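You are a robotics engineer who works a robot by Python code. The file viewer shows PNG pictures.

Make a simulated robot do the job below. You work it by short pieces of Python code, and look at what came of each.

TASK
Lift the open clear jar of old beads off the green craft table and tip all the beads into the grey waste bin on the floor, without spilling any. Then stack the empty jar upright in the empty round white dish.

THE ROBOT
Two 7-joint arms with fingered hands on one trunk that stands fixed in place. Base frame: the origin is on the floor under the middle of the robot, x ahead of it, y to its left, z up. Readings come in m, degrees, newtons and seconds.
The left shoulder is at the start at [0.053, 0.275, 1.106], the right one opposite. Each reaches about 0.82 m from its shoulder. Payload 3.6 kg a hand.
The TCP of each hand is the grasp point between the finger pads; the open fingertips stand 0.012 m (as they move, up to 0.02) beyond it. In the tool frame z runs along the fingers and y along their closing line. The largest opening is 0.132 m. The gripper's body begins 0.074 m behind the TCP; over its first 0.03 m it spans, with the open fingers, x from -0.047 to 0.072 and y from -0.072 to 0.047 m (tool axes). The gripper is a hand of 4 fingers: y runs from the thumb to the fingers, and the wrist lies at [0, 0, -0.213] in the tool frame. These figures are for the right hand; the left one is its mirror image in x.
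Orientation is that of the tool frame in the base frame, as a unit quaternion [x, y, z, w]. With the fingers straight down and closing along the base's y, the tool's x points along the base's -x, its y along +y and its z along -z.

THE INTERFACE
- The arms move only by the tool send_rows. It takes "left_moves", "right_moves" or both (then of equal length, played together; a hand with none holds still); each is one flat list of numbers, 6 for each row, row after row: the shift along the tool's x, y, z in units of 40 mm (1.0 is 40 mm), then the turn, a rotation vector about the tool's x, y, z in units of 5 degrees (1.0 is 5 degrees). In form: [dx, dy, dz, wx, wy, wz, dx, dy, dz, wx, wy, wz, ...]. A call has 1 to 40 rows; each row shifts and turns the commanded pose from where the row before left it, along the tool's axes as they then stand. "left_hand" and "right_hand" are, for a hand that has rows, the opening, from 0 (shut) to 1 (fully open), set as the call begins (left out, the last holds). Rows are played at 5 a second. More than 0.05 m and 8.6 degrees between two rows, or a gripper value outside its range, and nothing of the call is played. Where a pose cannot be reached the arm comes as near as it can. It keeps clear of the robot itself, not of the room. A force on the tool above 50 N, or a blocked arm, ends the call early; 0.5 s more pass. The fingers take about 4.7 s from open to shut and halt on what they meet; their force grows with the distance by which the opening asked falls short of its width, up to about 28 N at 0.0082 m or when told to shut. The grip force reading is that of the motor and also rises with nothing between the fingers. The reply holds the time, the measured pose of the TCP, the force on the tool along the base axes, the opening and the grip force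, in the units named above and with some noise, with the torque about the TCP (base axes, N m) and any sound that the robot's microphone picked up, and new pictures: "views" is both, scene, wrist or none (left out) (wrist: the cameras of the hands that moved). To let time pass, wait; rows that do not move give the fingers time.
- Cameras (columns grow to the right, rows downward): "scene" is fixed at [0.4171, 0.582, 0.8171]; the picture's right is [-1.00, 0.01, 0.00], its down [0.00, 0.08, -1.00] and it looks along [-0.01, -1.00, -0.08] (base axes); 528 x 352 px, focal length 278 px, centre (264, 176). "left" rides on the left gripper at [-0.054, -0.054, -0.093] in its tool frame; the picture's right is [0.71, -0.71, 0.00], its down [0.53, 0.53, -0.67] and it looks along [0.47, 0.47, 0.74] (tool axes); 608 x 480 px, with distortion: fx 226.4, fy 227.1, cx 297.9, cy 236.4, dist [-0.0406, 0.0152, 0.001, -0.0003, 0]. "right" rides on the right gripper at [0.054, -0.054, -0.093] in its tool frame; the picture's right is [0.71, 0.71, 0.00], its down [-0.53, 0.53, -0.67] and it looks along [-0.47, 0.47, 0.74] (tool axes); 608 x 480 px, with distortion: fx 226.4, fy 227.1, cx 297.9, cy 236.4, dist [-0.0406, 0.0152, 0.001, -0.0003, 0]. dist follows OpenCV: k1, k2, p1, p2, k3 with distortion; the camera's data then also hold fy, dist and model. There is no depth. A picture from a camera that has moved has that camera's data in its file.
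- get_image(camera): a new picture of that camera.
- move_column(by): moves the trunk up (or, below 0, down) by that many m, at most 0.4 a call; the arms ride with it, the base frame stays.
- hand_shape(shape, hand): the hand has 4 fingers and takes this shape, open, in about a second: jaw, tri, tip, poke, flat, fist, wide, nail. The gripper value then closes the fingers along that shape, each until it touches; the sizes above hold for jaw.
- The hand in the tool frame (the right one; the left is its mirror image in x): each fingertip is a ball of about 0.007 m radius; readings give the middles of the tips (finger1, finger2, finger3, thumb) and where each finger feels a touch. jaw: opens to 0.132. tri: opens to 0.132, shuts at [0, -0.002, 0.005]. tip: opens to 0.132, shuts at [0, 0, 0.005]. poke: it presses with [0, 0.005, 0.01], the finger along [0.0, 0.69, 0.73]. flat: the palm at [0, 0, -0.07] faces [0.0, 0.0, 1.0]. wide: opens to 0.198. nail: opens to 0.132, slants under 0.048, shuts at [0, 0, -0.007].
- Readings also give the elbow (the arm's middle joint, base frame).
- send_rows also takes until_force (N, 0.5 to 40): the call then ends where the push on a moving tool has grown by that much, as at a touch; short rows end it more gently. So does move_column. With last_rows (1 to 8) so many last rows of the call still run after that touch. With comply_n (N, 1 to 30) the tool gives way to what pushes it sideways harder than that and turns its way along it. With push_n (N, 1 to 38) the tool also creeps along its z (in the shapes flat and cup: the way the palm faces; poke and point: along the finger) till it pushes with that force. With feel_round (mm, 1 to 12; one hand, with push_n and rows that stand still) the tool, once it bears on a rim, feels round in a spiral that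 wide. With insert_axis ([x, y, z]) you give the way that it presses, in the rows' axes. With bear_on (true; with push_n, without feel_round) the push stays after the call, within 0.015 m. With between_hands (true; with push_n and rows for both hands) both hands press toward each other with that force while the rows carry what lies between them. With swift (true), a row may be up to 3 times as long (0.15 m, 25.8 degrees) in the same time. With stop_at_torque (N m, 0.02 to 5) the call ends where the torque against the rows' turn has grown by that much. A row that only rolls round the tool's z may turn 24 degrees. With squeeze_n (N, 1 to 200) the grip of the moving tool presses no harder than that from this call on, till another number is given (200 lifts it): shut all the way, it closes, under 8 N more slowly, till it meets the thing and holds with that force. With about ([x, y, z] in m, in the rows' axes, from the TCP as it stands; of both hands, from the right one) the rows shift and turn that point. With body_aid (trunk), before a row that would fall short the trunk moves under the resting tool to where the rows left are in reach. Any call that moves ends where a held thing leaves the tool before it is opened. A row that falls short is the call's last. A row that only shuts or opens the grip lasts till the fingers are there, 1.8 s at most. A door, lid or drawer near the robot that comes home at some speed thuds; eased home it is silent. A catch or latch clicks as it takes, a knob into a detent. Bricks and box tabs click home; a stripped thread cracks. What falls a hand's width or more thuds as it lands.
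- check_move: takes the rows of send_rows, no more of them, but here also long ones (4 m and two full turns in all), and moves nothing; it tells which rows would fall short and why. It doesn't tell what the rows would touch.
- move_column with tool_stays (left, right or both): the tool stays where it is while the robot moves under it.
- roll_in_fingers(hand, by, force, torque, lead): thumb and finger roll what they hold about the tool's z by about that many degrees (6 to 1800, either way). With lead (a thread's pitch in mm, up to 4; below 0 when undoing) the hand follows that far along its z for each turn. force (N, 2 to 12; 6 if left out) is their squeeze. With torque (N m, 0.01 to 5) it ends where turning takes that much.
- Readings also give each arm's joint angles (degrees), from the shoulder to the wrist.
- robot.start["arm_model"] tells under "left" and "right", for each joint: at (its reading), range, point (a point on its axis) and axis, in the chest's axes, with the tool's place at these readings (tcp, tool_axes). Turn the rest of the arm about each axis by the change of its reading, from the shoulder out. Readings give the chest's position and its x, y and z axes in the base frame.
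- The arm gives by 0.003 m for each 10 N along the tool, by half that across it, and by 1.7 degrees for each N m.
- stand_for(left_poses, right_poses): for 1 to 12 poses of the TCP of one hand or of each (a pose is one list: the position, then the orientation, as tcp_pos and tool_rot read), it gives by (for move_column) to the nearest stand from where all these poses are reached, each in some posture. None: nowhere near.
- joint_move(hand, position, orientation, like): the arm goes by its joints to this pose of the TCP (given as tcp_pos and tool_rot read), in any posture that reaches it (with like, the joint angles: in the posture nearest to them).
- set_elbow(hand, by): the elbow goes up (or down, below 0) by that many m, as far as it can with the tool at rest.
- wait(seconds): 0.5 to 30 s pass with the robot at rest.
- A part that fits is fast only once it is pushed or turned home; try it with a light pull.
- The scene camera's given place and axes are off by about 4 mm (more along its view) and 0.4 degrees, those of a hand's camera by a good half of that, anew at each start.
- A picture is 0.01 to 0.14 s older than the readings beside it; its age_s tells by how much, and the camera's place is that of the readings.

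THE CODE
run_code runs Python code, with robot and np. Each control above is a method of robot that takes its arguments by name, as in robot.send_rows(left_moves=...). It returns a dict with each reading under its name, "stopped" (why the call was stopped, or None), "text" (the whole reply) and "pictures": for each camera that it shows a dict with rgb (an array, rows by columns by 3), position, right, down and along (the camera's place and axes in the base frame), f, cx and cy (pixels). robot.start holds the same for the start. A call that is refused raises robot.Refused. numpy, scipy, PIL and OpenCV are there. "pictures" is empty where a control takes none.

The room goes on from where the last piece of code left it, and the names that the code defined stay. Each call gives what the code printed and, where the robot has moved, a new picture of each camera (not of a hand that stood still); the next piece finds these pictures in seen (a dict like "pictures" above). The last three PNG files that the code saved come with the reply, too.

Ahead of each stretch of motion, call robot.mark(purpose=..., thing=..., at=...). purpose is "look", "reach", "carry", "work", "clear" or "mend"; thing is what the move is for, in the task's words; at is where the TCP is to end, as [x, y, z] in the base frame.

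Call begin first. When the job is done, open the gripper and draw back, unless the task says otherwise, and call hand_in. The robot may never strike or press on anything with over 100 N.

Request:
begin()

```text
The code runs in /workdir/runs/start0.
t: 0.0
left_tcp_pos: [0.4187, -0.0127, 1.0233]
left_tool_rot: [0.001, 1.0, 0.0, 0.0]
left_force: [0.0, 0.3, -0.4]
left_moment: [0.0, -0.02, -0.02]
left_gripper_width: 0.1318
left_gripper_force: 0.0
left_shape: jaw
left_fingertips: [[-0.0726, 0.0003, 0.0048], [0.0005, 0.0729, 0.0058], [0.0724, -0.0003, 0.0052], [0.0002, -0.0729, 0.0048]]
left_joint angles: [101.9, 23.6, -60.9, 84.5, -81.1, 103.4, -6.0]
left_elbow: [0.3596, 0.2607, 1.1657]
right_tcp_pos: [0.2957, -0.4266, 1.0687]
right_tool_rot: [-0.001, 1.0, 0.0, 0.0]
right_force: [-0.3, -0.4, -0.3]
right_moment: [0.01, 0.01, 0.01]
right_gripper_width: 0.1317
right_gripper_force: 0.1
right_shape: jaw
right_fingertips: [[0.0724, -0.0001, 0.0056], [0.0, 0.0718, 0.0051], [-0.0726, 0.0004, 0.0054], [-0.0008, -0.0735, 0.0054]]
right_joint angles: [12.8, 106.5, 20.8, 118.6, -59.9, 106.8, 128.6]
right_elbow: [0.0658, -0.5759, 1.1866]
trunk travel left (down, up): [-0.361, 0.315]
chest position: [0.0132, -0.0004, 1.0843]
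chest axes: [[0.9984, 0.0002, -0.0573], [-0.0002, 1.0, 0.0001], [0.0573, 0.0, 0.9984]]
at 0 s; pictures: scene, right, left
```

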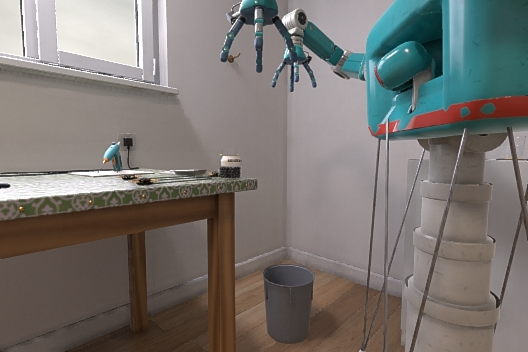

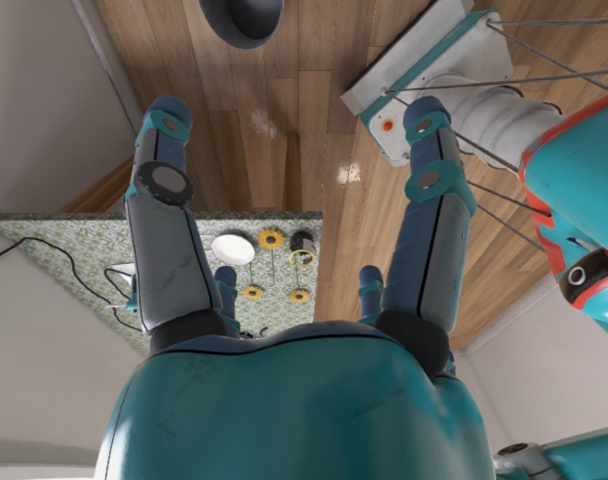

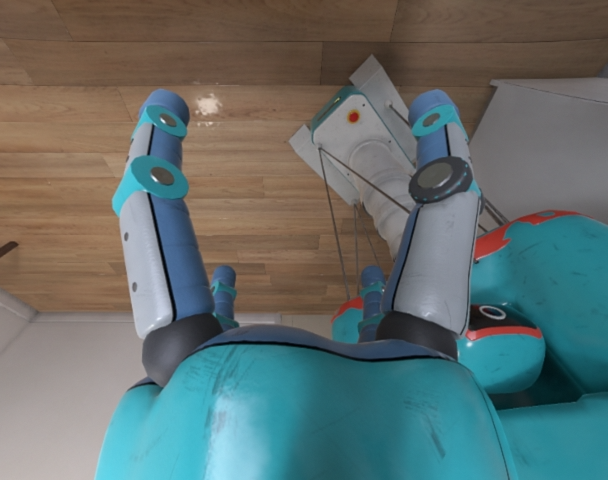

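```python
from PIL import Image
import cv2, json
S=robot.start
print(S.keys())
for k,p in S['pictures'].items():
    print(k,{a:b for a,b in p.items() if a!='rgb'})
print(S['arm_model'])
def crop(p,box,scale,name):
    im=Image.fromarray(p['rgb'].astype(np.uint8)).crop(box)
    im=im.resize((int(im.width*scale),int(im.height*scale)),Image.BICUBIC); im.save(name)
P=S['pictures']
crop(P['scene'],(80,120,280,220),6,'a.png')
crop(P['right'],(190,200,340,340),7,'b.png')
crop(P['scene'],(0,0,528,352),2.5,'c.png')
```

```text
dict_keys(['stopped', 'text', 't', 'left_tcp_pos', 'left_tool_rot', 'left_force', 'left_moment', 'left_gripper_width', 'left_gripper_force', 'left_shape', 'left_fingertips', 'left_joint angles', 'left_elbow', 'right_tcp_pos', 'right_tool_rot', 'right_force', 'right_moment', 'right_gripper_width', 'right_gripper_force', 'right_shape', 'right_fingertips', 'right_joint angles', 'right_elbow', 'trunk travel left (down, up)', 'chest position', 'chest axes', 'pictures', 'arm_model'])
scene {'position': array([0.4171, 0.582 , 0.8171]), 'right': array([-0.9999,  0.0122,  0.    ]), 'down': array([ 9.000e-04,  7.660e-02, -9.971e-01]), 'along': array([-0.0121, -0.997 , -0.0767]), 'f': 277.6, 'cx': 264.0, 'cy': 176.0, 'age_s': 0.067}
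right {'position': array([ 0.2435, -0.4797,  1.1635]), 'right': array([-7.078e-01,  7.065e-01,  5.000e-04]), 'down': array([0.5261, 0.5267, 0.6676]), 'along': array([ 0.4714,  0.4728, -0.7445]), 'f': 226.4, 'cx': 297.9, 'cy': 236.4, 'fy': 227.1, 'dist': array([-0.0406,  0.0152,  0.001 , -0.0003,  0.    ]), 'model': 'radial', 'age_s': 0.015}
left {'position': array([ 0.4724, -0.0662,  1.1163]), 'right': array([-0.7066, -0.7076,  0.0015]), 'down': array([-0.5256,  0.5262,  0.6685]), 'along': array([-0.4738,  0.4716, -0.7437]), 'f': 226.4, 'cx': 297.9, 'cy': 236.4, 'fy': 227.1, 'dist': array([-0.0406,  0.0152,  0.001 , -0.0003,  0.    ]), 'model': 'radial', 'age_s': 0.044}
{'left': {'at': [101.86, 23.61, -60.95, 84.52, -81.06, 103.41, -5.99], 'range': [[-66.0, 170.0], [-23.0, 147.0], [-147.0, 147.0], [2.0, 144.0], [-164.0, 164.0], [-115.0, 115.0], [-172.0, 172.0]], 'point': [[0.0191, 0.2146, 0.0015], [0.0387, 0.2755, 0.0246], [0.1297, 0.2799, 0.046], [0.342, 0.2615, 0.1023], [0.3784, 0.1764, 0.1303], [0.3957, -0.013, 0.1768], [0.3989, -0.013, 0.1218]], 'axis': [[0.0002, -0.9554, -0.2955], [-0.2062, -0.2892, 0.9348], [-0.9723, -0.0464, -0.2289], [0.2335, -0.2115, -0.9491], [-0.0885, 0.9674, -0.2374], [0.9928, 0.1049, 0.0571], [-0.0574, 0.0001, 0.9984]], 'slides': [False, False, False, False, False, False, False], 'tcp': [0.4079, -0.013, -0.0358], 'tool_axes': [[-0.9984, -0.0005, -0.0574], [-0.0005, 1.0, -0.0001], [0.0574, -0.0001, -0.9984]]}, 'right': {'at': [12.83, 106.51, 20.82, 118.56, -59.92, 106.76, 128.65], 'range': [[-66.0, 170.0], [-23.0, 147.0], [-147.0, 147.0], [2.0, 144.0], [-164.0, 164.0], [-115.0, 115.0], [-172.0, 172.0]], 'point': [[0.0191, -0.2145, 0.0015], [0.0235, -0.2824, 0.002], [0.0238, -0.3721, 0.0286], [0.0486, -0.5768, 0.1062], [0.1275, -0.544, 0.1514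], [0.2704, -0.4268, 0.2161], [0.2735, -0.4268, 0.1612]], 'axis': [[-0.0002, -0.9553, 0.2956], [-0.9749, -0.0656, -0.2129], [0.0024, -0.9587, 0.2846], [-0.5546, 0.2355, 0.7981], [0.7297, 0.5986, 0.3305], [-0.624, 0.7806, -0.0359], [0.0572, -0.0002, -0.9984]], 'slides': [False, False, False, False, False, False, False], 'tcp': [0.2825, -0.4268, 0.0036], 'tool_axes': [[-0.9984, -0.0007, -0.0572], [-0.0007, 1.0, -0.0003], [0.0572, -0.0002, -0.9984]]}}
at 0 s; pictures: a.png, b.png, c.png
```

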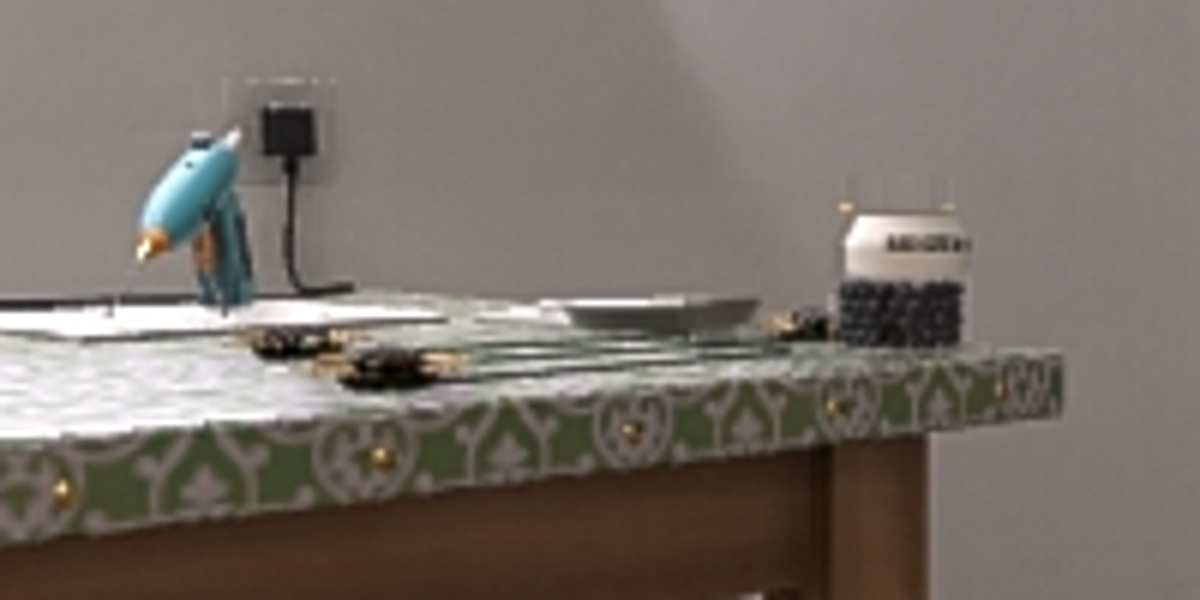

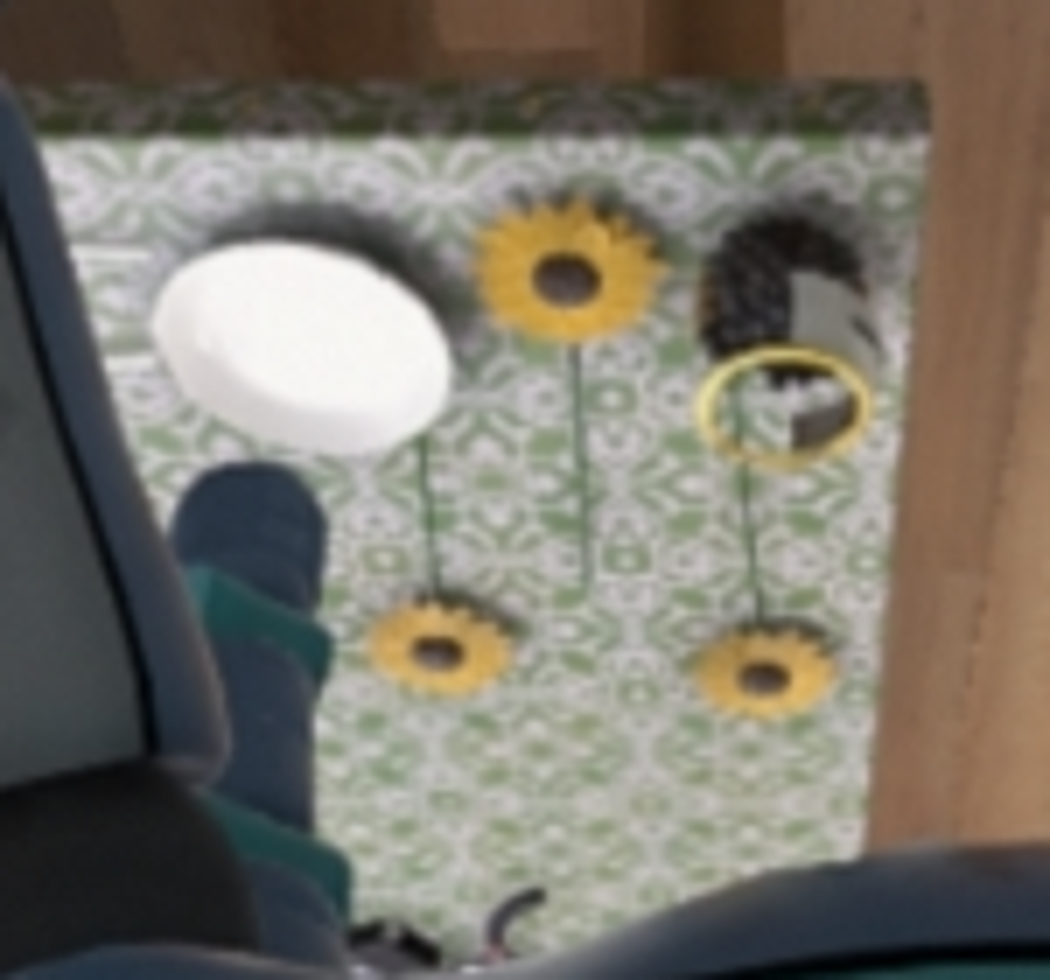

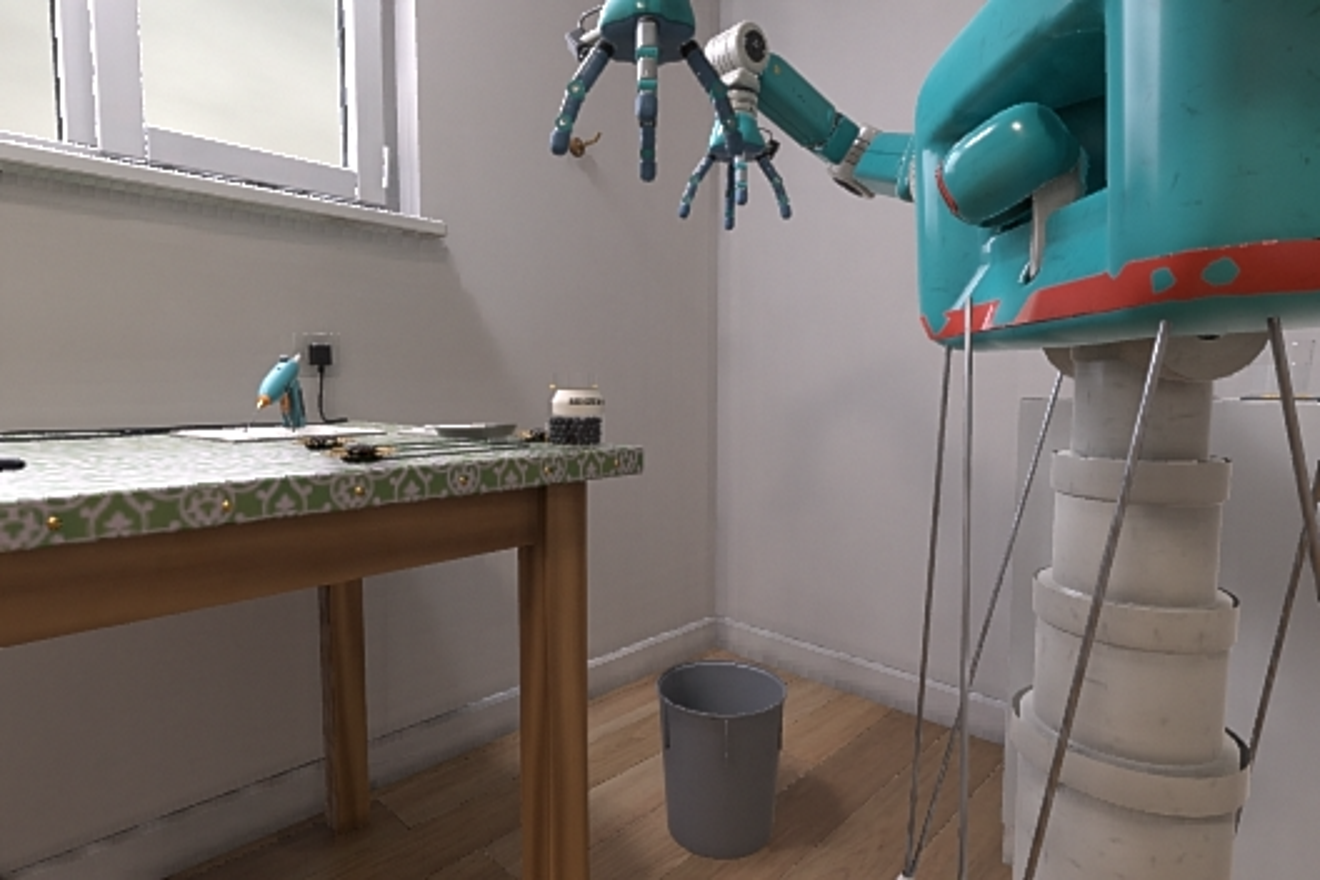

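```python
from scipy.spatial.transform import Rotation as Rot
from scipy.optimize import least_squares
def avg(cam,n=6):
    ps=[robot.get_image(camera=cam)['pictures'][cam] for _ in range(n)]
    p=dict(ps[-1]); p['rgb']=np.mean([q['rgb'].astype(float) for q in ps],0)
    for k in('position','right','down','along'): p[k]=np.mean([q[k] for q in ps],0)
    return p
def KD(p):
    return np.array([[p['f'],0,p['cx']],[0,p.get('fy',p['f']),p['cy']],[0,0,1]],float), np.array(p.get('dist',np.zeros(5)),float)
def ray(p,u,v):
    K,D=KD(p)
    x,y=cv2.undistortPointsIter(np.array([[[u,v]]],float),K,D,None,None,(3,50,1e-9))[0,0]
    d=x*np.array(p['right'])+y*np.array(p['down'])+np.array(p['along'])
    return np.array(p['position']),d/np.linalg.norm(d)
def proj(p,X):
    X=np.atleast_2d(X)-p['position']; K,D=KD(p)
    c=np.stack([X@p['right'],X@p['down'],X@p['along']],1)
    return cv2.projectPoints(c,np.zeros(3),np.zeros(3),K,D)[0][:,0]
def onz(p,u,v,z):
    o,d=ray(p,u,v); return o+d*(z-o[2])/d[2]
def tri(*obs):
    A=np.zeros((3,3));b=np.zeros(3);rs=[ray(*o) for o in obs]
    for o,d in rs:
        M=np.eye(3)-np.outer(d,d);A+=M;b+=M@o
    X=np.linalg.solve(A,b)
    return X,[np.linalg.norm(np.cross(X-o,d)) for o,d in rs]
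np.set_printoptions(precision=4,suppress=True,linewidth=150)
sc=avg('scene'); r0=avg('right')
crop(sc,(205,140,265,200),16,'a.png')
crop(r0,(275,205,335,275),14,'b.png')
crop(sc,(250,255,330,352),10,'c.png')
print('corner',tri((sc,257.3,178.8),(r0,322,219.5)))
print('jar ring',tri((sc,229.7,154.6),(r0,302,258)))
print('dish',tri((sc,188,170.3),(r0,233.3,249.7)))
print('flower',tri((sc,144.5,179.5),(r0,299,296.7)))
```

```text
corner (array([ 0.4282, -0.2141,  0.7484]), [np.float64(0.0016144756452277115), np.float64(0.0016144756452276217)])
jar ring (array([ 0.5038, -0.2063,  0.8166]), [np.float64(0.0009564210027956317), np.float64(0.0009564210027957704)])
dish (array([ 0.6469, -0.3077,  0.7646]), [np.float64(0.0035238115165786145), np.float64(0.0035238115165788157)])
flower (array([ 0.6767, -0.0408,  0.7608]), [np.float64(0.0009609414792428601), np.float64(0.0009609414792427579)])
at 0 s; pictures: a.png, b.png, c.png
```

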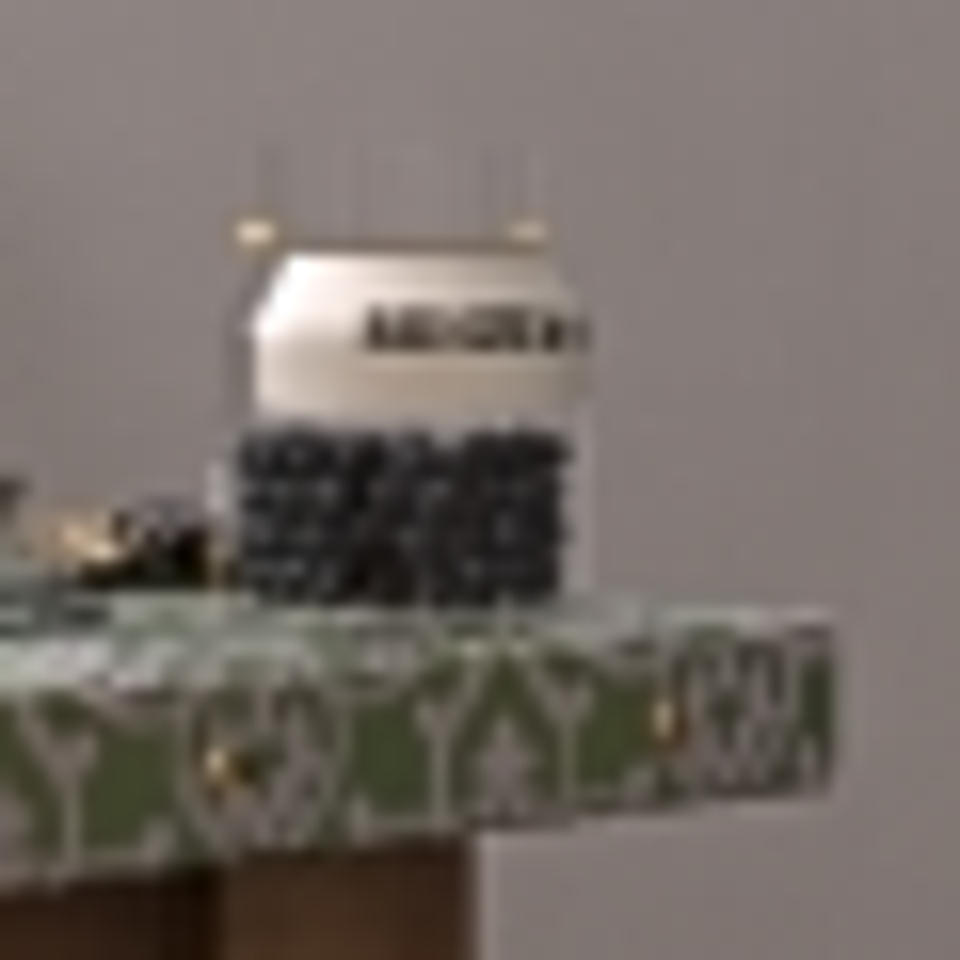

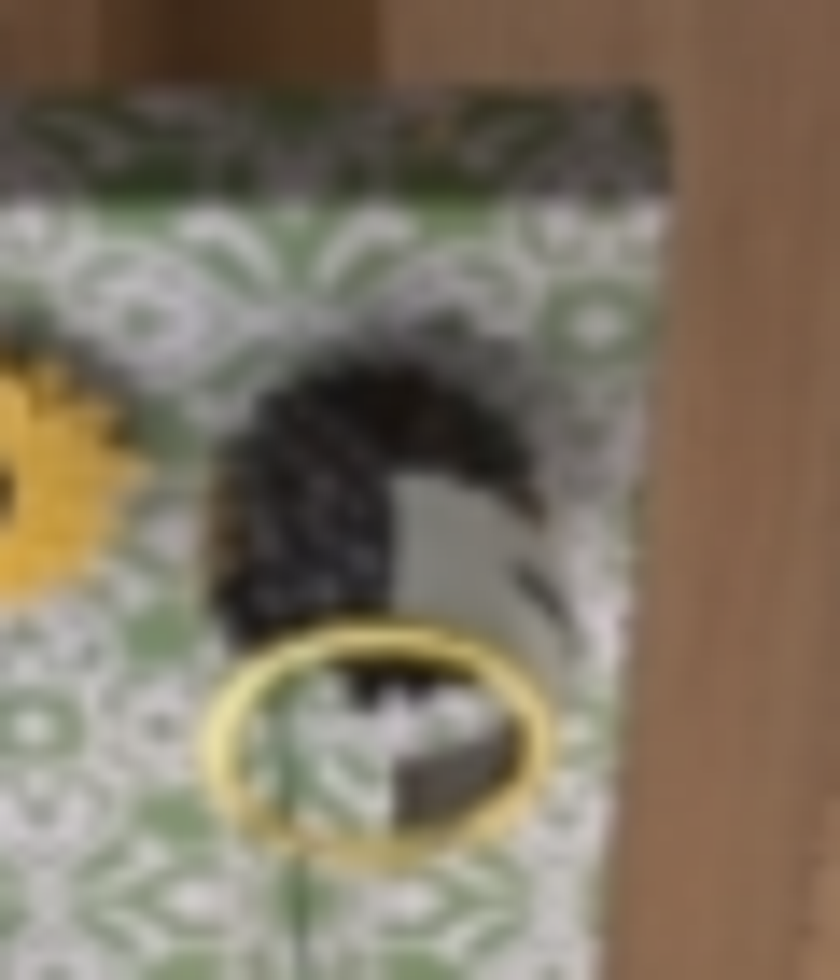

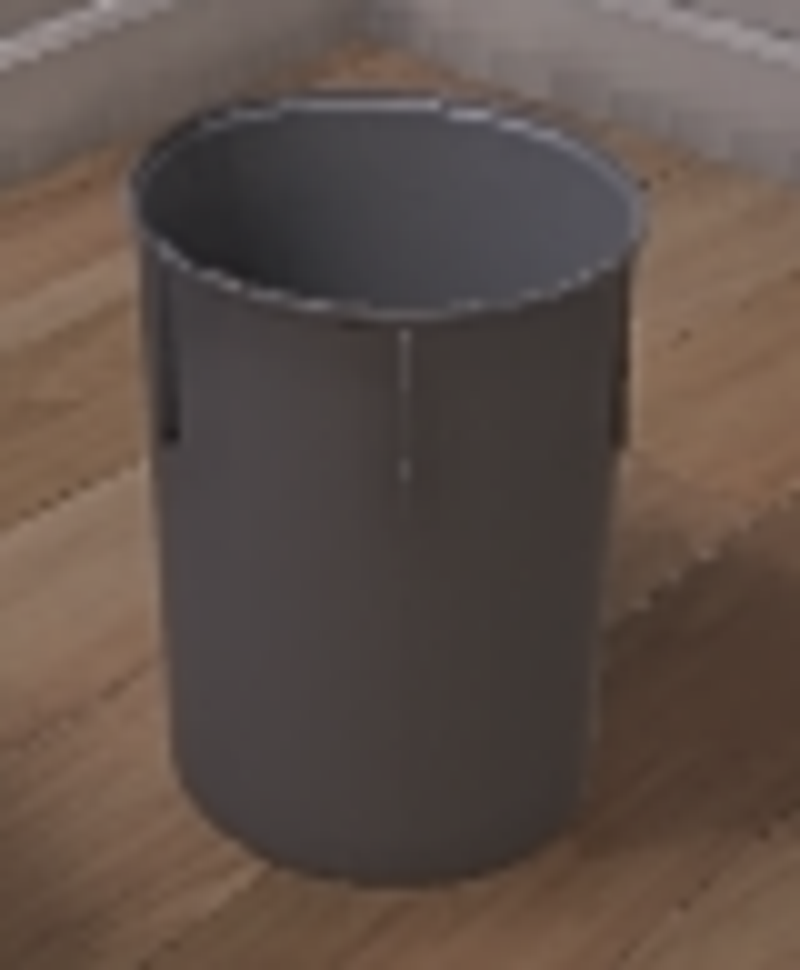

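```python
crop(r0,(185,0,300,70),9,'a.png')
crop(sc,(160,160,220,185),16,'b.png')
crop(r0,(200,222,290,275),11,'c.png')
```

```text
at 0 s; pictures: a.png, b.png, c.png
```

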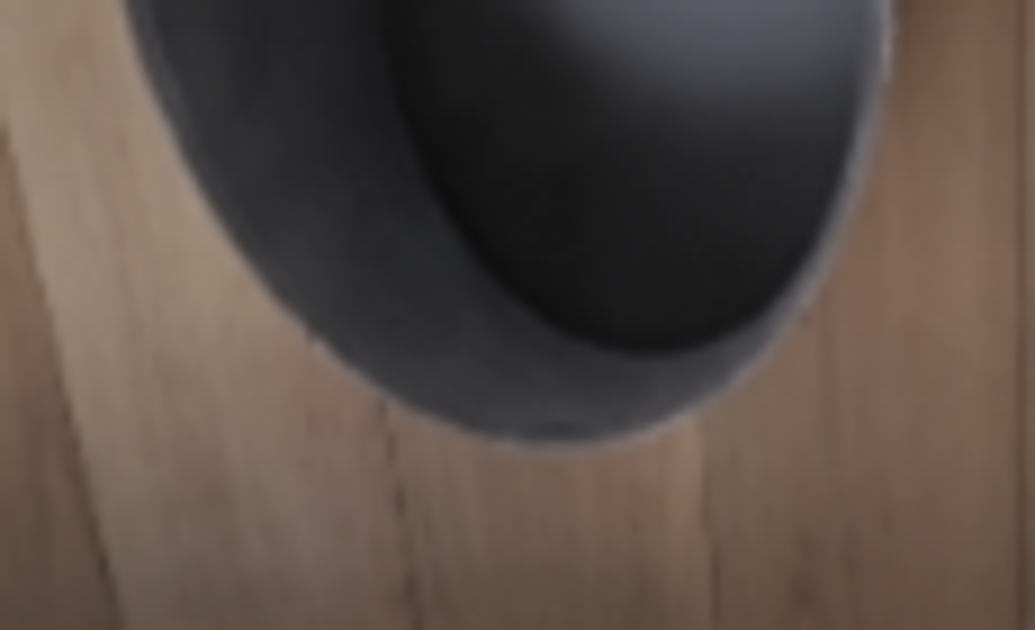

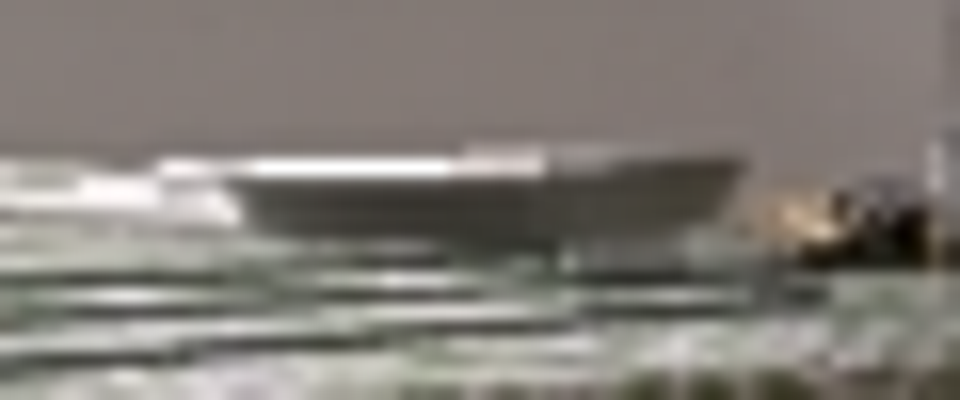

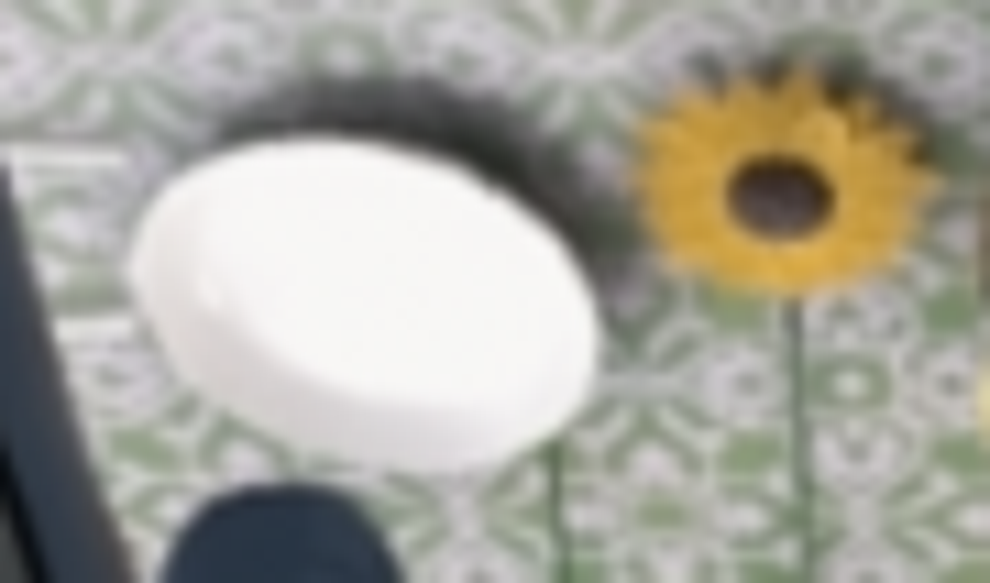

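```python
def px(box,s,pts): return [(box[0]+u/s-0.5,box[1]+v/s-0.5) for u,v in pts]
def fitcircle(sets,x0,fixz=None):
    def res(x):
        z=x[2] if fixz is None else fixz
        r=[]
        for p,pts in sets:
            th=np.linspace(0,2*np.pi,1440)
            c=proj(p,np.stack([x[0]+x[3]*np.cos(th),x[1]+x[3]*np.sin(th),z+0*th],1))
            for u,v in pts:
                d=np.hypot(c[:,0]-u,c[:,1]-v).min()
                r.append(d)
        return r
    s=least_squares(res,x0,x_scale=0.01,diff_step=1e-4); return s.x,np.abs(s.fun).max()
b1=px((250,255),10,[(130,200),(180,128),(280,100),(380,98),(500,112),(600,155),(647,220),(600,278),(500,310),(400,319),(280,304),(180,262)])
b2=px((185,0),9,[(122,10),(160,120),(230,250),(315,345),(420,420),(550,455),(680,425),(780,350),(860,200),(892,50)])
print('bin',fitcircle([(sc,b1),(r0,b2)],[0.28,-0.65,0.28,0.11]))
print('bin base', onz(sc,289,343.3,0))
d2=px((200,222),11,[(130,265),(170,185),(240,145),(330,135),(420,155),(520,205),(580,275),(600,345),(560,425),(450,472),(340,462),(230,412),(160,340)])
for z in (0.765,0.77,0.775):
    x,e=fitcircle([(r0,d2)],[0.645,-0.307,z,0.055],z); print('dish',x,e,proj(sc,[[x[0]-x[3],x[1],z],[x[0]+x[3],x[1],z]]))
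print(px((160,160),16,[(752,162),(160,168)]))
j2=px((275,205),14,[(218,750),(260,675),(380,635),(480,665),(540,740),(490,825),(380,857),(270,825)])
for z in (0.812,0.817,0.822):
    x,e=fitcircle([(r0,j2)],[0.504,-0.206,z,0.025],z); print('ring',x,e,proj(sc,[[x[0]-x[3],x[1],z],[x[0]+x[3],x[1],z]]))
print(px((205,140),16,[(540,232),(240,232)]))
for nm,(u,v) in dict(flower=(270.5,239.5),flowerL=(257.5,238),flowerR=(285,238.5),edge1=(200,219),edge2=(30,219.5),edge3=(314,320),stemend=(296,262),stem=(298,287),corner=(322,218.7)).items(): print(nm,onz(r0,u,v,0.75 if 'flow' not in nm else 0.76))
```

```text
bin (array([ 0.2912, -0.6555,  0.2693,  0.1193]), np.float64(0.5224687102819268))
bin base [ 0.2946 -0.5632  0.    ]
dish [ 0.6431 -0.3094  0.765   0.0529] 0.7117506908277036 [[206.6458 170.9581]
 [173.5731 170.9806]]
dish [ 0.6381 -0.3116  1.8217  0.0522] 0.7127576843179415 [[208.1128 169.3645]
 [175.5315 169.3843]]
dish [ 0.6331 -0.3137  0.775   0.0515] 0.71518172981109 [[209.567  167.7783]
 [177.4637 167.7956]]
[(206.5, 169.625), (169.5, 170.0)]
ring [ 0.507  -0.2036  0.8196  0.0261] 0.24666901202911176 [[237.9836 156.485 ]
 [219.4596 156.4859]]
ring [ 0.5032 -0.2075  0.8398  0.0257] 0.2459736407222418 [[239.2759 154.7066]
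 [221.0986 154.7061]]
ring [ 0.4995 -0.2115  0.822   0.0253] 0.24619410533646613 [[240.5575 152.9443]
 [222.727  152.9425]]
[(238.25, 154.0), (219.5, 154.0)]
flower [ 0.5531 -0.2633  0.76  ]
flowerL [ 0.5715 -0.2887  0.76  ]
flowerR [ 0.5258 -0.2407  0.76  ]
edge1 [ 0.6272 -0.4151  0.75  ]
edge2 [ 0.9127 -0.7009  0.75  ]
edge3 [0.7548 0.117  0.75  ]
stemend [ 0.5751 -0.1545  0.75  ]
stem [ 0.6521 -0.0696  0.75  ]
corner [ 0.4278 -0.2165  0.75  ]
at 0 s; pictures: none, as the robot has not moved
```

```python
AM=S['arm_model']['right']
def fk(q,chp,chA):
    R=np.eye(3);t=np.zeros(3);pts=[]
    for i in range(7):
        p=np.array(AM['point'][i]);a=np.array(AM['axis'][i]);a=a/np.linalg.norm(a)
        pts.append(R@p+t)
        Ri=Rot.from_rotvec(a*np.radians(q[i]-AM['at'][i])).as_matrix()
        t=R@(p-Ri@p)+t;R=R@Ri
    C=np.array(chA).T
    return chp+C@(R@np.array(AM['tcp'])+t), C@R@np.array(AM['tool_axes']).T, np.array([chp+C@p for p in pts])
chp0=np.array(S['chest position']);chA0=S['chest axes']
print(fk(S['right_joint angles'],chp0,chA0))
lo,hi=np.array(AM['range']).T
def ik(p,R,q0,chp,chA=chA0):
    q0=np.array(q0,float)
    def f(q):
        pp,RR,_=fk(q,chp,chA)
        return np.r_[(pp-p)*1000,np.degrees(Rot.from_matrix(RR@R.T).as_rotvec())*3,(q-q0)*0.03,(q-(lo+hi)/2)/(hi-lo)*2]
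    s=least_squares(f,np.clip(q0,lo+1,hi-1),bounds=(lo,hi)); return s.x,np.linalg.norm(s.fun[:6])
Z=np.array([0,0,1.])
PHI=60.; UT=np.array([-1,-1,0])/np.sqrt(2)
def ori(H,tilt=0,phi=None):
    a=np.radians((PHI if phi is None else phi)+tilt);h=np.array([np.cos(np.radians(H)),np.sin(np.radians(H)),0])
    z=np.cos(a)*h-np.sin(a)*Z;u=np.sin(a)*h+np.cos(a)*Z
    return np.stack([u,np.cross(z,u),z],1)@np.stack([UT,np.cross(Z,UT),Z],1).T
JAR=np.array([0.504,-0.206,0.75]);BIN=np.array([0.291,-0.655,0.27]);DISH=np.array([0.644,-0.309,0.75])
for H,Hp in((45,90),(45,110)):
    q=S['right_joint angles'];print('H',H,Hp)
    seq=[('mid',np.array([0.4,-0.32,0.97]),ori(0,0,75),0),('pre',JAR+[0,0,0.12],ori(H),0),('grasp',JAR+[0,0,0.044],ori(H),0),('lift',JAR+[0,0,0.11],ori(H),0),('mid',np.array([0.4,-0.43,0.85]),ori((H+Hp)/2),0),('over',BIN+[0,0,0.48],ori(Hp),0)]
    seq+=[('t%d'%t,BIN+[0,0,0.13],ori(Hp,t),-0.35) for t in range(0,166,15)]
    for n,p,R,dz in seq:
        q,e=ik(p,R,q,chp0+[0,0,dz]);pts=fk(q,chp0+[0,0,dz],chA0)[2];print(n,q.round(0),round(e,2),'elbow',pts[3].round(2),'wrist',pts[5].round(2))
        if n=='grasp':qg=q
    print('dish',ik(DISH+[0,0,0.047],ori(H),qg,chp0))
def pose(p,R): return [float(v) for v in np.r_[p,Rot.from_matrix(R).as_quat()]]
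print(robot.stand_for(right_poses=[pose(BIN+[0,0,0.13],ori(90,t)) for t in (0,45,90,120,150,160)])['text'])
print('room corner',onz(sc,287,259,0),'wall',onz(sc,400,297,0))
```

```text
(array([ 0.2952, -0.4271,  1.0713]), array([[-1.0001, -0.0022, -0.0019],
       [-0.0022,  1.    , -0.0006],
       [ 0.0019, -0.0005, -1.0001]]), array([[ 0.0324, -0.2149,  1.0847],
       [ 0.0368, -0.2828,  1.0849],
       [ 0.0387, -0.3725,  1.1114],
       [ 0.0679, -0.5772,  1.1874],
       [ 0.1493, -0.5444,  1.2279],
       [ 0.2957, -0.4271,  1.2842],
       [ 0.2955, -0.4271,  1.2292]]))
H 45 90
mid [ 50.  71. -20. 129. -96. 107. 106.] 0.04 elbow [ 0.21 -0.55  1.05] wrist [ 0.34 -0.32  1.18]
pre [  48.   55.  -37.  112. -112.   76.   56.] 0.02 elbow [ 0.25 -0.5   0.98] wrist [ 0.43 -0.28  1.05]
grasp [  42.   53.  -42.  109. -119.   68.   53.] 0.01 elbow [ 0.23 -0.49  0.95] wrist [ 0.43 -0.28  0.98]
lift [  49.   57.  -40.  112. -112.   73.   56.] 0.01 elbow [ 0.25 -0.5   0.99] wrist [ 0.43 -0.28  1.04]
mid [  6.  72.   3. 105. -82.  81.  -6.] 0.05 elbow [ 0.08 -0.58  0.99] wrist [ 0.36 -0.53  1.03]
over [  5.  73.  -1.  53. -79.  97. -80.] 0.08 elbow [ 0.07 -0.58  0.99] wrist [ 0.29 -0.76  0.93]
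t0 [  5.  74.  -4.  53. -77.  96. -80.] 0.01 elbow [ 0.07 -0.58  0.65] wrist [ 0.29 -0.76  0.58]
t15 [ -7.  80.  -1.  73. -82.  82. -67.] 0.03 elbow [ 0.04 -0.59  0.68] wrist [ 0.29 -0.71  0.61]
t30 [-15.  86.  -2.  88. -93.  71. -52.] 0.02 elbow [ 0.02 -0.59  0.71] wrist [ 0.29 -0.66  0.61]
t45 [ -16.   89.   -6.   99. -110.   68.  -33.] 0.02 elbow [ 0.03 -0.6   0.72] wrist [ 0.29 -0.6   0.61]
t60 [ -10.   88.  -14.  107. -130.   76.  -18.] 0.02 elbow [ 0.04 -0.6   0.71] wrist [ 0.29 -0.55  0.58]
t75 [  -3.   83.  -24.  111. -149.   89.  -10.] 0.02 elbow [ 0.05 -0.59  0.68] wrist [ 0.29 -0.5   0.55]
t90 [   6.   78.  -39.  110. -164.  100.   -4.] 0.02 elbow [ 0.07 -0.58  0.65] wrist [ 0.29 -0.47  0.51]
t105 [  32.   78.  -79.  105. -164.  108.   14.] 0.06 elbow [ 0.14 -0.57  0.67] wrist [ 0.29 -0.45  0.46]
t120 [  50.   68. -110.   95. -156.  115.   29.] 0.08 elbow [ 0.2  -0.54  0.66] wrist [ 0.29 -0.44  0.4 ]
t135 [  60.   52. -138.   81. -136.  115.   44.] 0.04 elbow [ 0.27 -0.48  0.63] wrist [ 0.29 -0.45  0.34]
t150 [  55.   41. -147.   61. -126.  115.   43.] 11.04 elbow [ 0.27 -0.44  0.58] wrist [ 0.3  -0.47  0.3 ]
t165 [  33.   28. -147.   13. -133.  115.   24.] 7.92 elbow [ 0.18 -0.4   0.48] wrist [ 0.3  -0.51  0.24]
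dish (array([  54.8451,   46.0039,  -38.6114,   63.4516, -102.5857,   66.0712,   15.9081]), np.float64(0.05191500203634057))
H 45 110
mid [ 50.  71. -20. 129. -96. 107. 106.] 0.04 elbow [ 0.21 -0.55  1.05] wrist [ 0.34 -0.32  1.18]
pre [  48.   55.  -37.  112. -112.   76.   56.] 0.02 elbow [ 0.25 -0.5   0.98] wrist [ 0.43 -0.28  1.05]
grasp [  42.   53.  -42.  109. -119.   68.   53.] 0.01 elbow [ 0.23 -0.49  0.95] wrist [ 0.43 -0.28  0.98]
lift [  49.   57.  -40.  112. -112.   73.   56.] 0.01 elbow [ 0.25 -0.5   0.99] wrist [ 0.43 -0.28  1.04]
mid [ 11.  73.  -2. 101. -79.  85. -17.] 0.05 elbow [ 0.09 -0.58  1.  ] wrist [ 0.38 -0.53  1.03]
over [ 16.  73. -14.  47. -83. 103. -99.] 0.1 elbow [ 0.11 -0.58  1.  ] wrist [ 0.33 -0.75  0.93]
t0 [ 16.  74. -16.  47. -81. 102. -99.] 0.01 elbow [ 0.11 -0.58  0.65] wrist [ 0.33 -0.75  0.58]
t15 [ -1.  82. -11.  71. -81.  84. -86.] 0.03 elbow [ 0.06 -0.59  0.69] wrist [ 0.31 -0.71  0.61]
t30 [-14.  89.  -6.  88. -89.  67. -72.] 0.03 elbow [ 0.03 -0.6   0.73] wrist [ 0.29 -0.66  0.61]
t45 [ -24.   93.   -3.  101. -108.   58.  -51.] 0.03 elbow [ 0.02 -0.6   0.75] wrist [ 0.27 -0.6   0.61]
t60 [ -26.   90.   -4.  111. -135.   63.  -32.] 0.03 elbow [ 0.01 -0.6   0.73] wrist [ 0.25 -0.55  0.58]
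t75 [ -21.   83.  -11.  116. -159.   74.  -21.] 0.02 elbow [ 0.   -0.59  0.7 ] wrist [ 0.24 -0.51  0.55]
t90 [  82.   83. -147.  117. -164.   78.   32.] 4.62 elbow [ 0.19 -0.56  0.78] wrist [ 0.23 -0.48  0.51]
t105 [  73.   72. -147.  112. -164.   95.   43.] 0.68 elbow [ 0.23 -0.54  0.73] wrist [ 0.22 -0.46  0.45]
t120 [  64.   63. -143.  103. -161.  109.   47.] 0.01 elbow [ 0.24 -0.52  0.68] wrist [ 0.22 -0.45  0.4 ]
t135 [  60.   53. -147.   89. -150.  115.   53.] 7.29 elbow [ 0.26 -0.49  0.63] wrist [ 0.23 -0.46  0.35]
t150 [  52.   44. -147.   66. -143.  115.   52.] 30.88 elbow [ 0.25 -0.46  0.58] wrist [ 0.25 -0.49  0.29]
t165 [  30.   30. -147.   16. -145.  115.   39.] 18.12 elbow [ 0.16 -0.42  0.48] wrist [ 0.25 -0.53  0.23]
dish (array([  54.8451,   46.0039,  -38.6114,   63.4516, -102.5857,   66.0712,   15.9081]), np.float64(0.05191500203634057))
by: None
room corner [ 0.2107 -1.5393  0.    ] wall [-0.3844 -0.9483  0.    ]
at 0 s; pictures: scene
```

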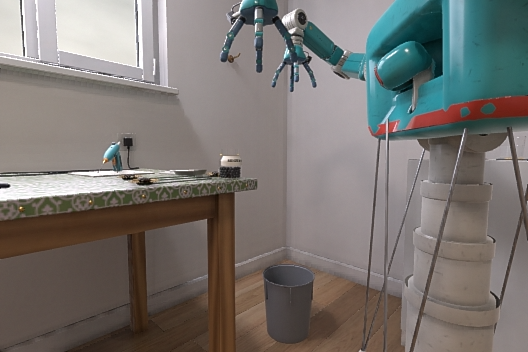

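```python
import time
t0=time.time()
for Hp in (30,60,90,120,150,180,210):
    print(Hp,[ (t,robot.stand_for(right_poses=[pose(BIN+[0,0,0.14],ori(Hp,t))])['text']) for t in (0,60,90,120,140,150,160)])
print(time.time()-t0)
```

```text
30 [(0, 'by: -0.3'), (60, 'by: -0.3'), (90, 'by: -0.3'), (120, 'by: None'), (140, 'by: None'), (150, 'by: None'), (160, 'by: None')]
60 [(0, 'by: -0.3'), (60, 'by: -0.2'), (90, 'by: -0.3'), (120, 'by: -0.3'), (140, 'by: -0.3'), (150, 'by: None'), (160, 'by: None')]
90 [(0, 'by: -0.3'), (60, 'by: -0.2'), (90, 'by: -0.2'), (120, 'by: -0.3'), (140, 'by: -0.3'), (150, 'by: -0.3'), (160, 'by: None')]
120 [(0, 'by: -0.3'), (60, 'by: -0.2'), (90, 'by: -0.2'), (120, 'by: -0.3'), (140, 'by: -0.3'), (150, 'by: -0.3'), (160, 'by: -0.3')]
150 [(0, 'by: -0.3'), (60, 'by: -0.2'), (90, 'by: -0.2'), (120, 'by: -0.3'), (140, 'by: -0.3'), (150, 'by: -0.3'), (160, 'by: None')]
180 [(0, 'by: -0.3'), (60, 'by: -0.2'), (90, 'by: -0.3'), (120, 'by: -0.3'), (140, 'by: None'), (150, 'by: None'), (160, 'by: None')]
210 [(0, 'by: -0.3'), (60, 'by: -0.3'), (90, 'by: -0.3'), (120, 'by: None'), (140, 'by: None'), (150, 'by: None'), (160, 'by: None')]
5.17460560798645
at 0 s; pictures: scene
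```

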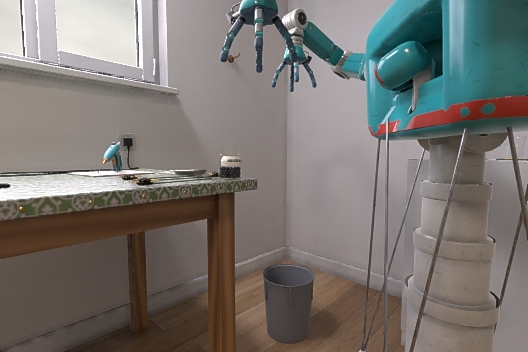

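```python
AX=[np.array(a)/np.linalg.norm(a) for a in AM['axis']];PT=[np.array(p) for p in AM['point']]
KK=[np.array([[0,-a[2],a[1]],[a[2],0,-a[0]],[-a[1],a[0],0]]) for a in AX];K2=[k@k for k in KK];I3=np.eye(3);AT=np.array(AM['at']);TA=np.array(AM['tool_axes']).T;TC=np.array(AM['tcp'])
def fk(q,chp,chA):
    R=I3;t=np.zeros(3);pts=[];d=np.radians(np.array(q)-AT)
    for i in range(7):
        pts.append(R@PT[i]+t)
        Ri=I3+np.sin(d[i])*KK[i]+(1-np.cos(d[i]))*K2[i]
        t=R@(PT[i]-Ri@PT[i])+t;R=R@Ri
    C=np.array(chA).T
    return chp+C@(R@TC+t), C@R@TA, chp+np.array(pts)@C.T
def swiv(pts):
    s,e,w=pts[1],pts[3],pts[5];n=(w-s)/np.linalg.norm(w-s)
    dn=-Z+n*n[2];dn/=np.linalg.norm(dn);rt=np.cross(dn,n)
    return np.degrees(np.arctan2((e-s)@rt,(e-s)@dn))   # 0 down, 90 out to the right
def iks(p,R,sw,q0,chp):
    def f(q):
        pp,RR,pts=fk(q,chp,chA0)
        return np.r_[(pp-p)*1000,(RR-R).ravel()*150,((swiv(pts)-sw+180)%360-180)]
    s=least_squares(f,q0,method='lm',max_nfev=300);q=s.x.copy()
    q=(q+180)%360-180
    if q[5]<0: q[4]+=180;q[5]*=-1;q[6]+=180
    return (q+180)%360-180,np.linalg.norm(s.fun)
print('start swivel',swiv(fk(AT,chp0,chA0)[2]))
t0=time.time()
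for t in (0,60,90,120,140,155):
    print('tilt',t)
    for Hp in (60,75,90,120,150,170,190,220):
        q=np.array([0,40,30,90,-80,70,0.]);row=[]
        for sw in (-20,0,20,40,60,90,120,150):
            q1,e=iks(BIN+[0,0,0.14],ori(Hp,t),sw,q,chp0+[0,0,-0.355])
            if e<1:q=q1
            ok=e<1 and (q[:6]>lo[:6]+2).all() and (q[:6]<hi[:6]-2).all()
            row.append('%4d/%3d/%4d%s'%(q[4],q[5],q[6],' ' if ok else '!') if e<1 else '      -       ')
        print('%4d'%Hp,' '.join(row))
print(time.time()-t0)
```

```text
start swivel 87.58345485182711
tilt 0
  60 -175/130/ -81! -149/126/ -66! -128/118/ -55! -109/108/ -49   -92/ 96/ -47   -68/ 78/ -50   -40/ 64/ -60    -8/ 56/ -80 
  75  178/131/ -96! -155/129/ -82! -132/122/ -71! -112/113/ -65!  -94/102/ -62   -68/ 87/ -64   -42/ 74/ -73   -12/ 66/ -90 
  90  171/131/-112! -162/130/ -98! -137/125/ -87! -116/117/ -81!  -97/108/ -77   -71/ 94/ -79   -45/ 82/ -86   -17/ 74/-100 
 120  156/129/-142! -178/131/-131! -152/129/-120! -129/123/-111! -109/116/-107!  -81/103/-105   -55/ 91/-110   -28/ 82/-120 
 150  141/126/-174!  166/131/-163! -168/131/-150! -143/127/-139! -121/120/-132!  -92/107/-127   -67/ 93/-130   -40/ 81/-138 
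 170  132/123/ 164!  156/129/ 175! -177/131/-170! -151/128/-157! -128/121/-147! -100/107/-140   -75/ 91/-140   -49/ 76/-148 
 190  127/118/ 143!  149/126/ 154!  174/130/ 169! -159/128/-174! -136/122/-162! -107/106/-151   -84/ 88/-149   -60/ 69/-155 
 220  127/108/ 113   145/118/ 125!  167/124/ 141! -168/124/ 158! -146/119/ 174! -119/103/-170   -98/ 82/-163   -79/ 59/-163!
tilt 60
  60  131/102/ -85   148/112/ -73   167/118/ -56! -171/119/ -38! -151/114/ -22! -126/ 98/  -3  -109/ 77/   7   -95/ 53/  12!
  75  138/ 98/-100   152/108/ -86   169/113/ -69! -171/113/ -51! -153/108/ -35  -131/ 93/ -15  -116/ 73/  -1  -108/ 49/   9!
  90  146/ 96/-116   159/104/-100   174/108/ -83! -169/107/ -65! -154/101/ -48  -136/ 87/ -28  -123/ 67/ -11  -121/ 45/   5!
 120  165/ 96/-148!  177/ 99/-130! -170/ 98/-112! -158/ 93/ -95  -149/ 85/ -79  -138/ 70/ -58  -133/ 51/ -37  -137/ 33/ -10 
 150 -177/104/-178! -163/102/-160! -151/ 95/-144  -141/ 85/-129  -133/ 73/-117  -125/ 53/ -98  -125/ 32/ -77  -166/ 14/ -21!
 170 -170/112/ 162! -153/107/-179  -139/ 97/-165  -128/ 85/-153  -118/ 71/-144  -107/ 48/-133   -96/ 24/-125    40/  1/ 112!
 190 -167/119/ 145! -147/113/ 161! -131/102/ 174  -117/ 89/-176  -106/ 75/-170   -88/ 51/-167   -61/ 29/-176     7/ 18/ 128!
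 220 -169/127/ 117! -145/122/ 133! -126/112/ 144  -109/100/ 151   -94/ 86/ 154   -71/ 66/ 151   -42/ 50/ 138    -2/ 42/ 111 
tilt 90
  60  105/ 84/ -69   118/ 98/ -63   134/110/ -54   153/119/ -41!  176/123/ -24! -150/118/   1! -125/103/  19  -106/ 82/  29 
  75  114/ 73/ -82   124/ 87/ -74   136/100/ -63   152/109/ -49   170/114/ -33! -161/112/  -6  -138/100/  15  -122/ 81/  31 
  90  128/ 62/ -98   133/ 75/ -86   142/ 87/ -73   153/ 96/ -58   166/102/ -42! -171/103/ -16! -153/ 96/   8  -141/ 81/  30 
 120  176/ 54/-149!  171/ 56/-126!  168/ 59/-104!  167/ 63/ -84!  168/ 67/ -64!  172/ 71/ -36!  177/ 74/  -8!  178/ 75/  18!
 150 -147/ 78/ 169  -142/ 68/-174  -140/ 56/-158  -142/ 45/-139  -151/ 35/-116  -179/ 27/ -66!  152/ 34/ -16   142/ 49/  15 
 170 -137/ 97/ 155  -126/ 84/ 167  -117/ 69/ 176  -109/ 54/-175  -103/ 38/-169   -92/ 13/-161    91/ 11/  31   102/ 35/  38 
 190 -134/111/ 143  -118/ 99/ 152  -104/ 85/ 158   -91/ 70/ 160   -77/ 55/ 159   -46/ 35/ 144     8/ 28/ 105    56/ 40/  72 
 220 -140/125/ 120! -119/117/ 128! -100/107/ 132   -83/ 96/ 133   -66/ 86/ 130   -39/ 74/ 121    -8/ 68/ 106    22/ 70/  89 
tilt 120
  60   74/ 79/ -43    90/ 92/ -44   106/104/ -43   123/115/ -37!  144/124/ -27! -178/130/  -5! -141/123/  16! -113/108/  29 
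  75   76/ 62/ -46    90/ 76/ -48   104/ 91/ -46   119/104/ -40   136/115/ -31!  168/125/  -9! -156/122/  16! -127/109/  35 
  90   79/ 42/ -48    92/ 58/ -50   104/ 73/ -47   116/ 88/ -42   129/101/ -33   154/115/ -14! -175/119/  11! -146/112/  36 
 120  134/ 11/  77! -130/ 11/  -3!  -98/ 25/ -22!  -83/ 39/ -23!  -71/ 53/ -19!  -55/ 72/  -8!  -37/ 87/   5!  -17/ 97/  24!
 150 -104/ 61/ 137   -94/ 44/ 141   -81/ 27/ 140   -51/ 12/ 120    47/ 11/  32    88/ 34/   9   103/ 57/  13   117/ 79/  21 
 170 -104/ 87/ 136   -91/ 71/ 138   -76/ 56/ 137   -57/ 42/ 129   -30/ 32/ 111    27/ 31/  69    66/ 47/  46    89/ 68/  41 
 190 -106/105/ 132   -90/ 93/ 134   -73/ 80/ 132   -56/ 69/ 127   -36/ 60/ 117    -1/ 54/  97    33/ 59/  77    62/ 73/  64 
 220       -              -              -              -              -              -              -              -       
tilt 140
  60 -126/ 94/ -15! -107/ 99/ -18!  -88/105/ -18!  -68/110/ -17!  -48/115/ -14!  -16/119/  -6!   17/119/   2!   49/114/  10!
  75 -133/ 77/ -12! -114/ 84/ -17!  -96/ 92/ -19!  -77/100/ -19!  -58/108/ -15!  -27/116/  -6!    5/119/   7!   38/114/  20!
  90 -144/ 61/  -2! -123/ 68/ -10! -104/ 78/ -14!  -87/ 87/ -15!  -69/ 97/ -13!  -41/109/  -5!  -10/116/   9!   22/115/  26!
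 120  -22/ 32/  57    15/ 31/  28    47/ 39/   6    69/ 52/  -4    85/ 66/  -7   105/ 87/  -5   126/106/   3   153/120/  21!
 150  -72/ 64/ 111   -54/ 51/ 103   -29/ 41/  88     1/ 38/  66    32/ 42/  46    65/ 58/  28    89/ 78/  24   109/ 98/  27 
 170  -82/ 87/ 120   -65/ 75/ 116   -46/ 65/ 109   -25/ 57/  97    -1/ 54/  83    34/ 60/  63    63/ 73/  50    87/ 90/  45 
 190   87/106/ 108!  106/101/ 107!  125/ 96/ 105!  145/ 92/ 101!  164/ 90/  97! -166/ 90/  89! -137/ 94/  83! -109/100/  79!
 220       -              -              -              -              -              -              -              -       
tilt 155
  60 -137/112/  -2! -117/112/  -2!  -97/112/  -2!  -77/113/  -2!  -57/113/  -2!  -27/113/  -2!    2/113/  -1!   32/113/   0!
  75   32/ 84/  -6    50/ 90/ -13    68/ 97/ -17    86/105/ -19   104/114/ -18!  135/125/ -11!  171/131/   3! -151/128/  20!
  90 -159/ 80/  10! -139/ 84/   3! -120/ 89/   0! -101/ 95/  -3!  -83/102/  -3!  -53/112/   0!  -21/118/   9!   11/119/  21!
 120  164/ 68/  47! -173/ 67/  38! -152/ 70/  29! -131/ 75/  22! -112/ 82/  17!  -85/ 95/  15!  -58/107/  19!  -27/116/  29!
 150  127/ 82/  84!  147/ 77/  78!  168/ 74/  70! -171/ 74/  62! -150/ 76/  55! -121/ 84/  47!  -93/ 95/  43!  -66/106/  45!
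 170  112/ 98/  95!  131/ 94/  92!  150/ 90/  88!  170/ 88/  83! -170/ 88/  78! -141/ 91/  71! -113/ 98/  66!  -84/106/  65!
 190   91/114/  86!  102/115/  86!  102/115/  86!  102/115/  86!  102/115/  86!  102/115/  86!  102/115/  86!  102/115/  86!
 220       -              -              -              -              -              -              -              -       
4.071295261383057
at 0 s; pictures: none, as the robot has not moved
```

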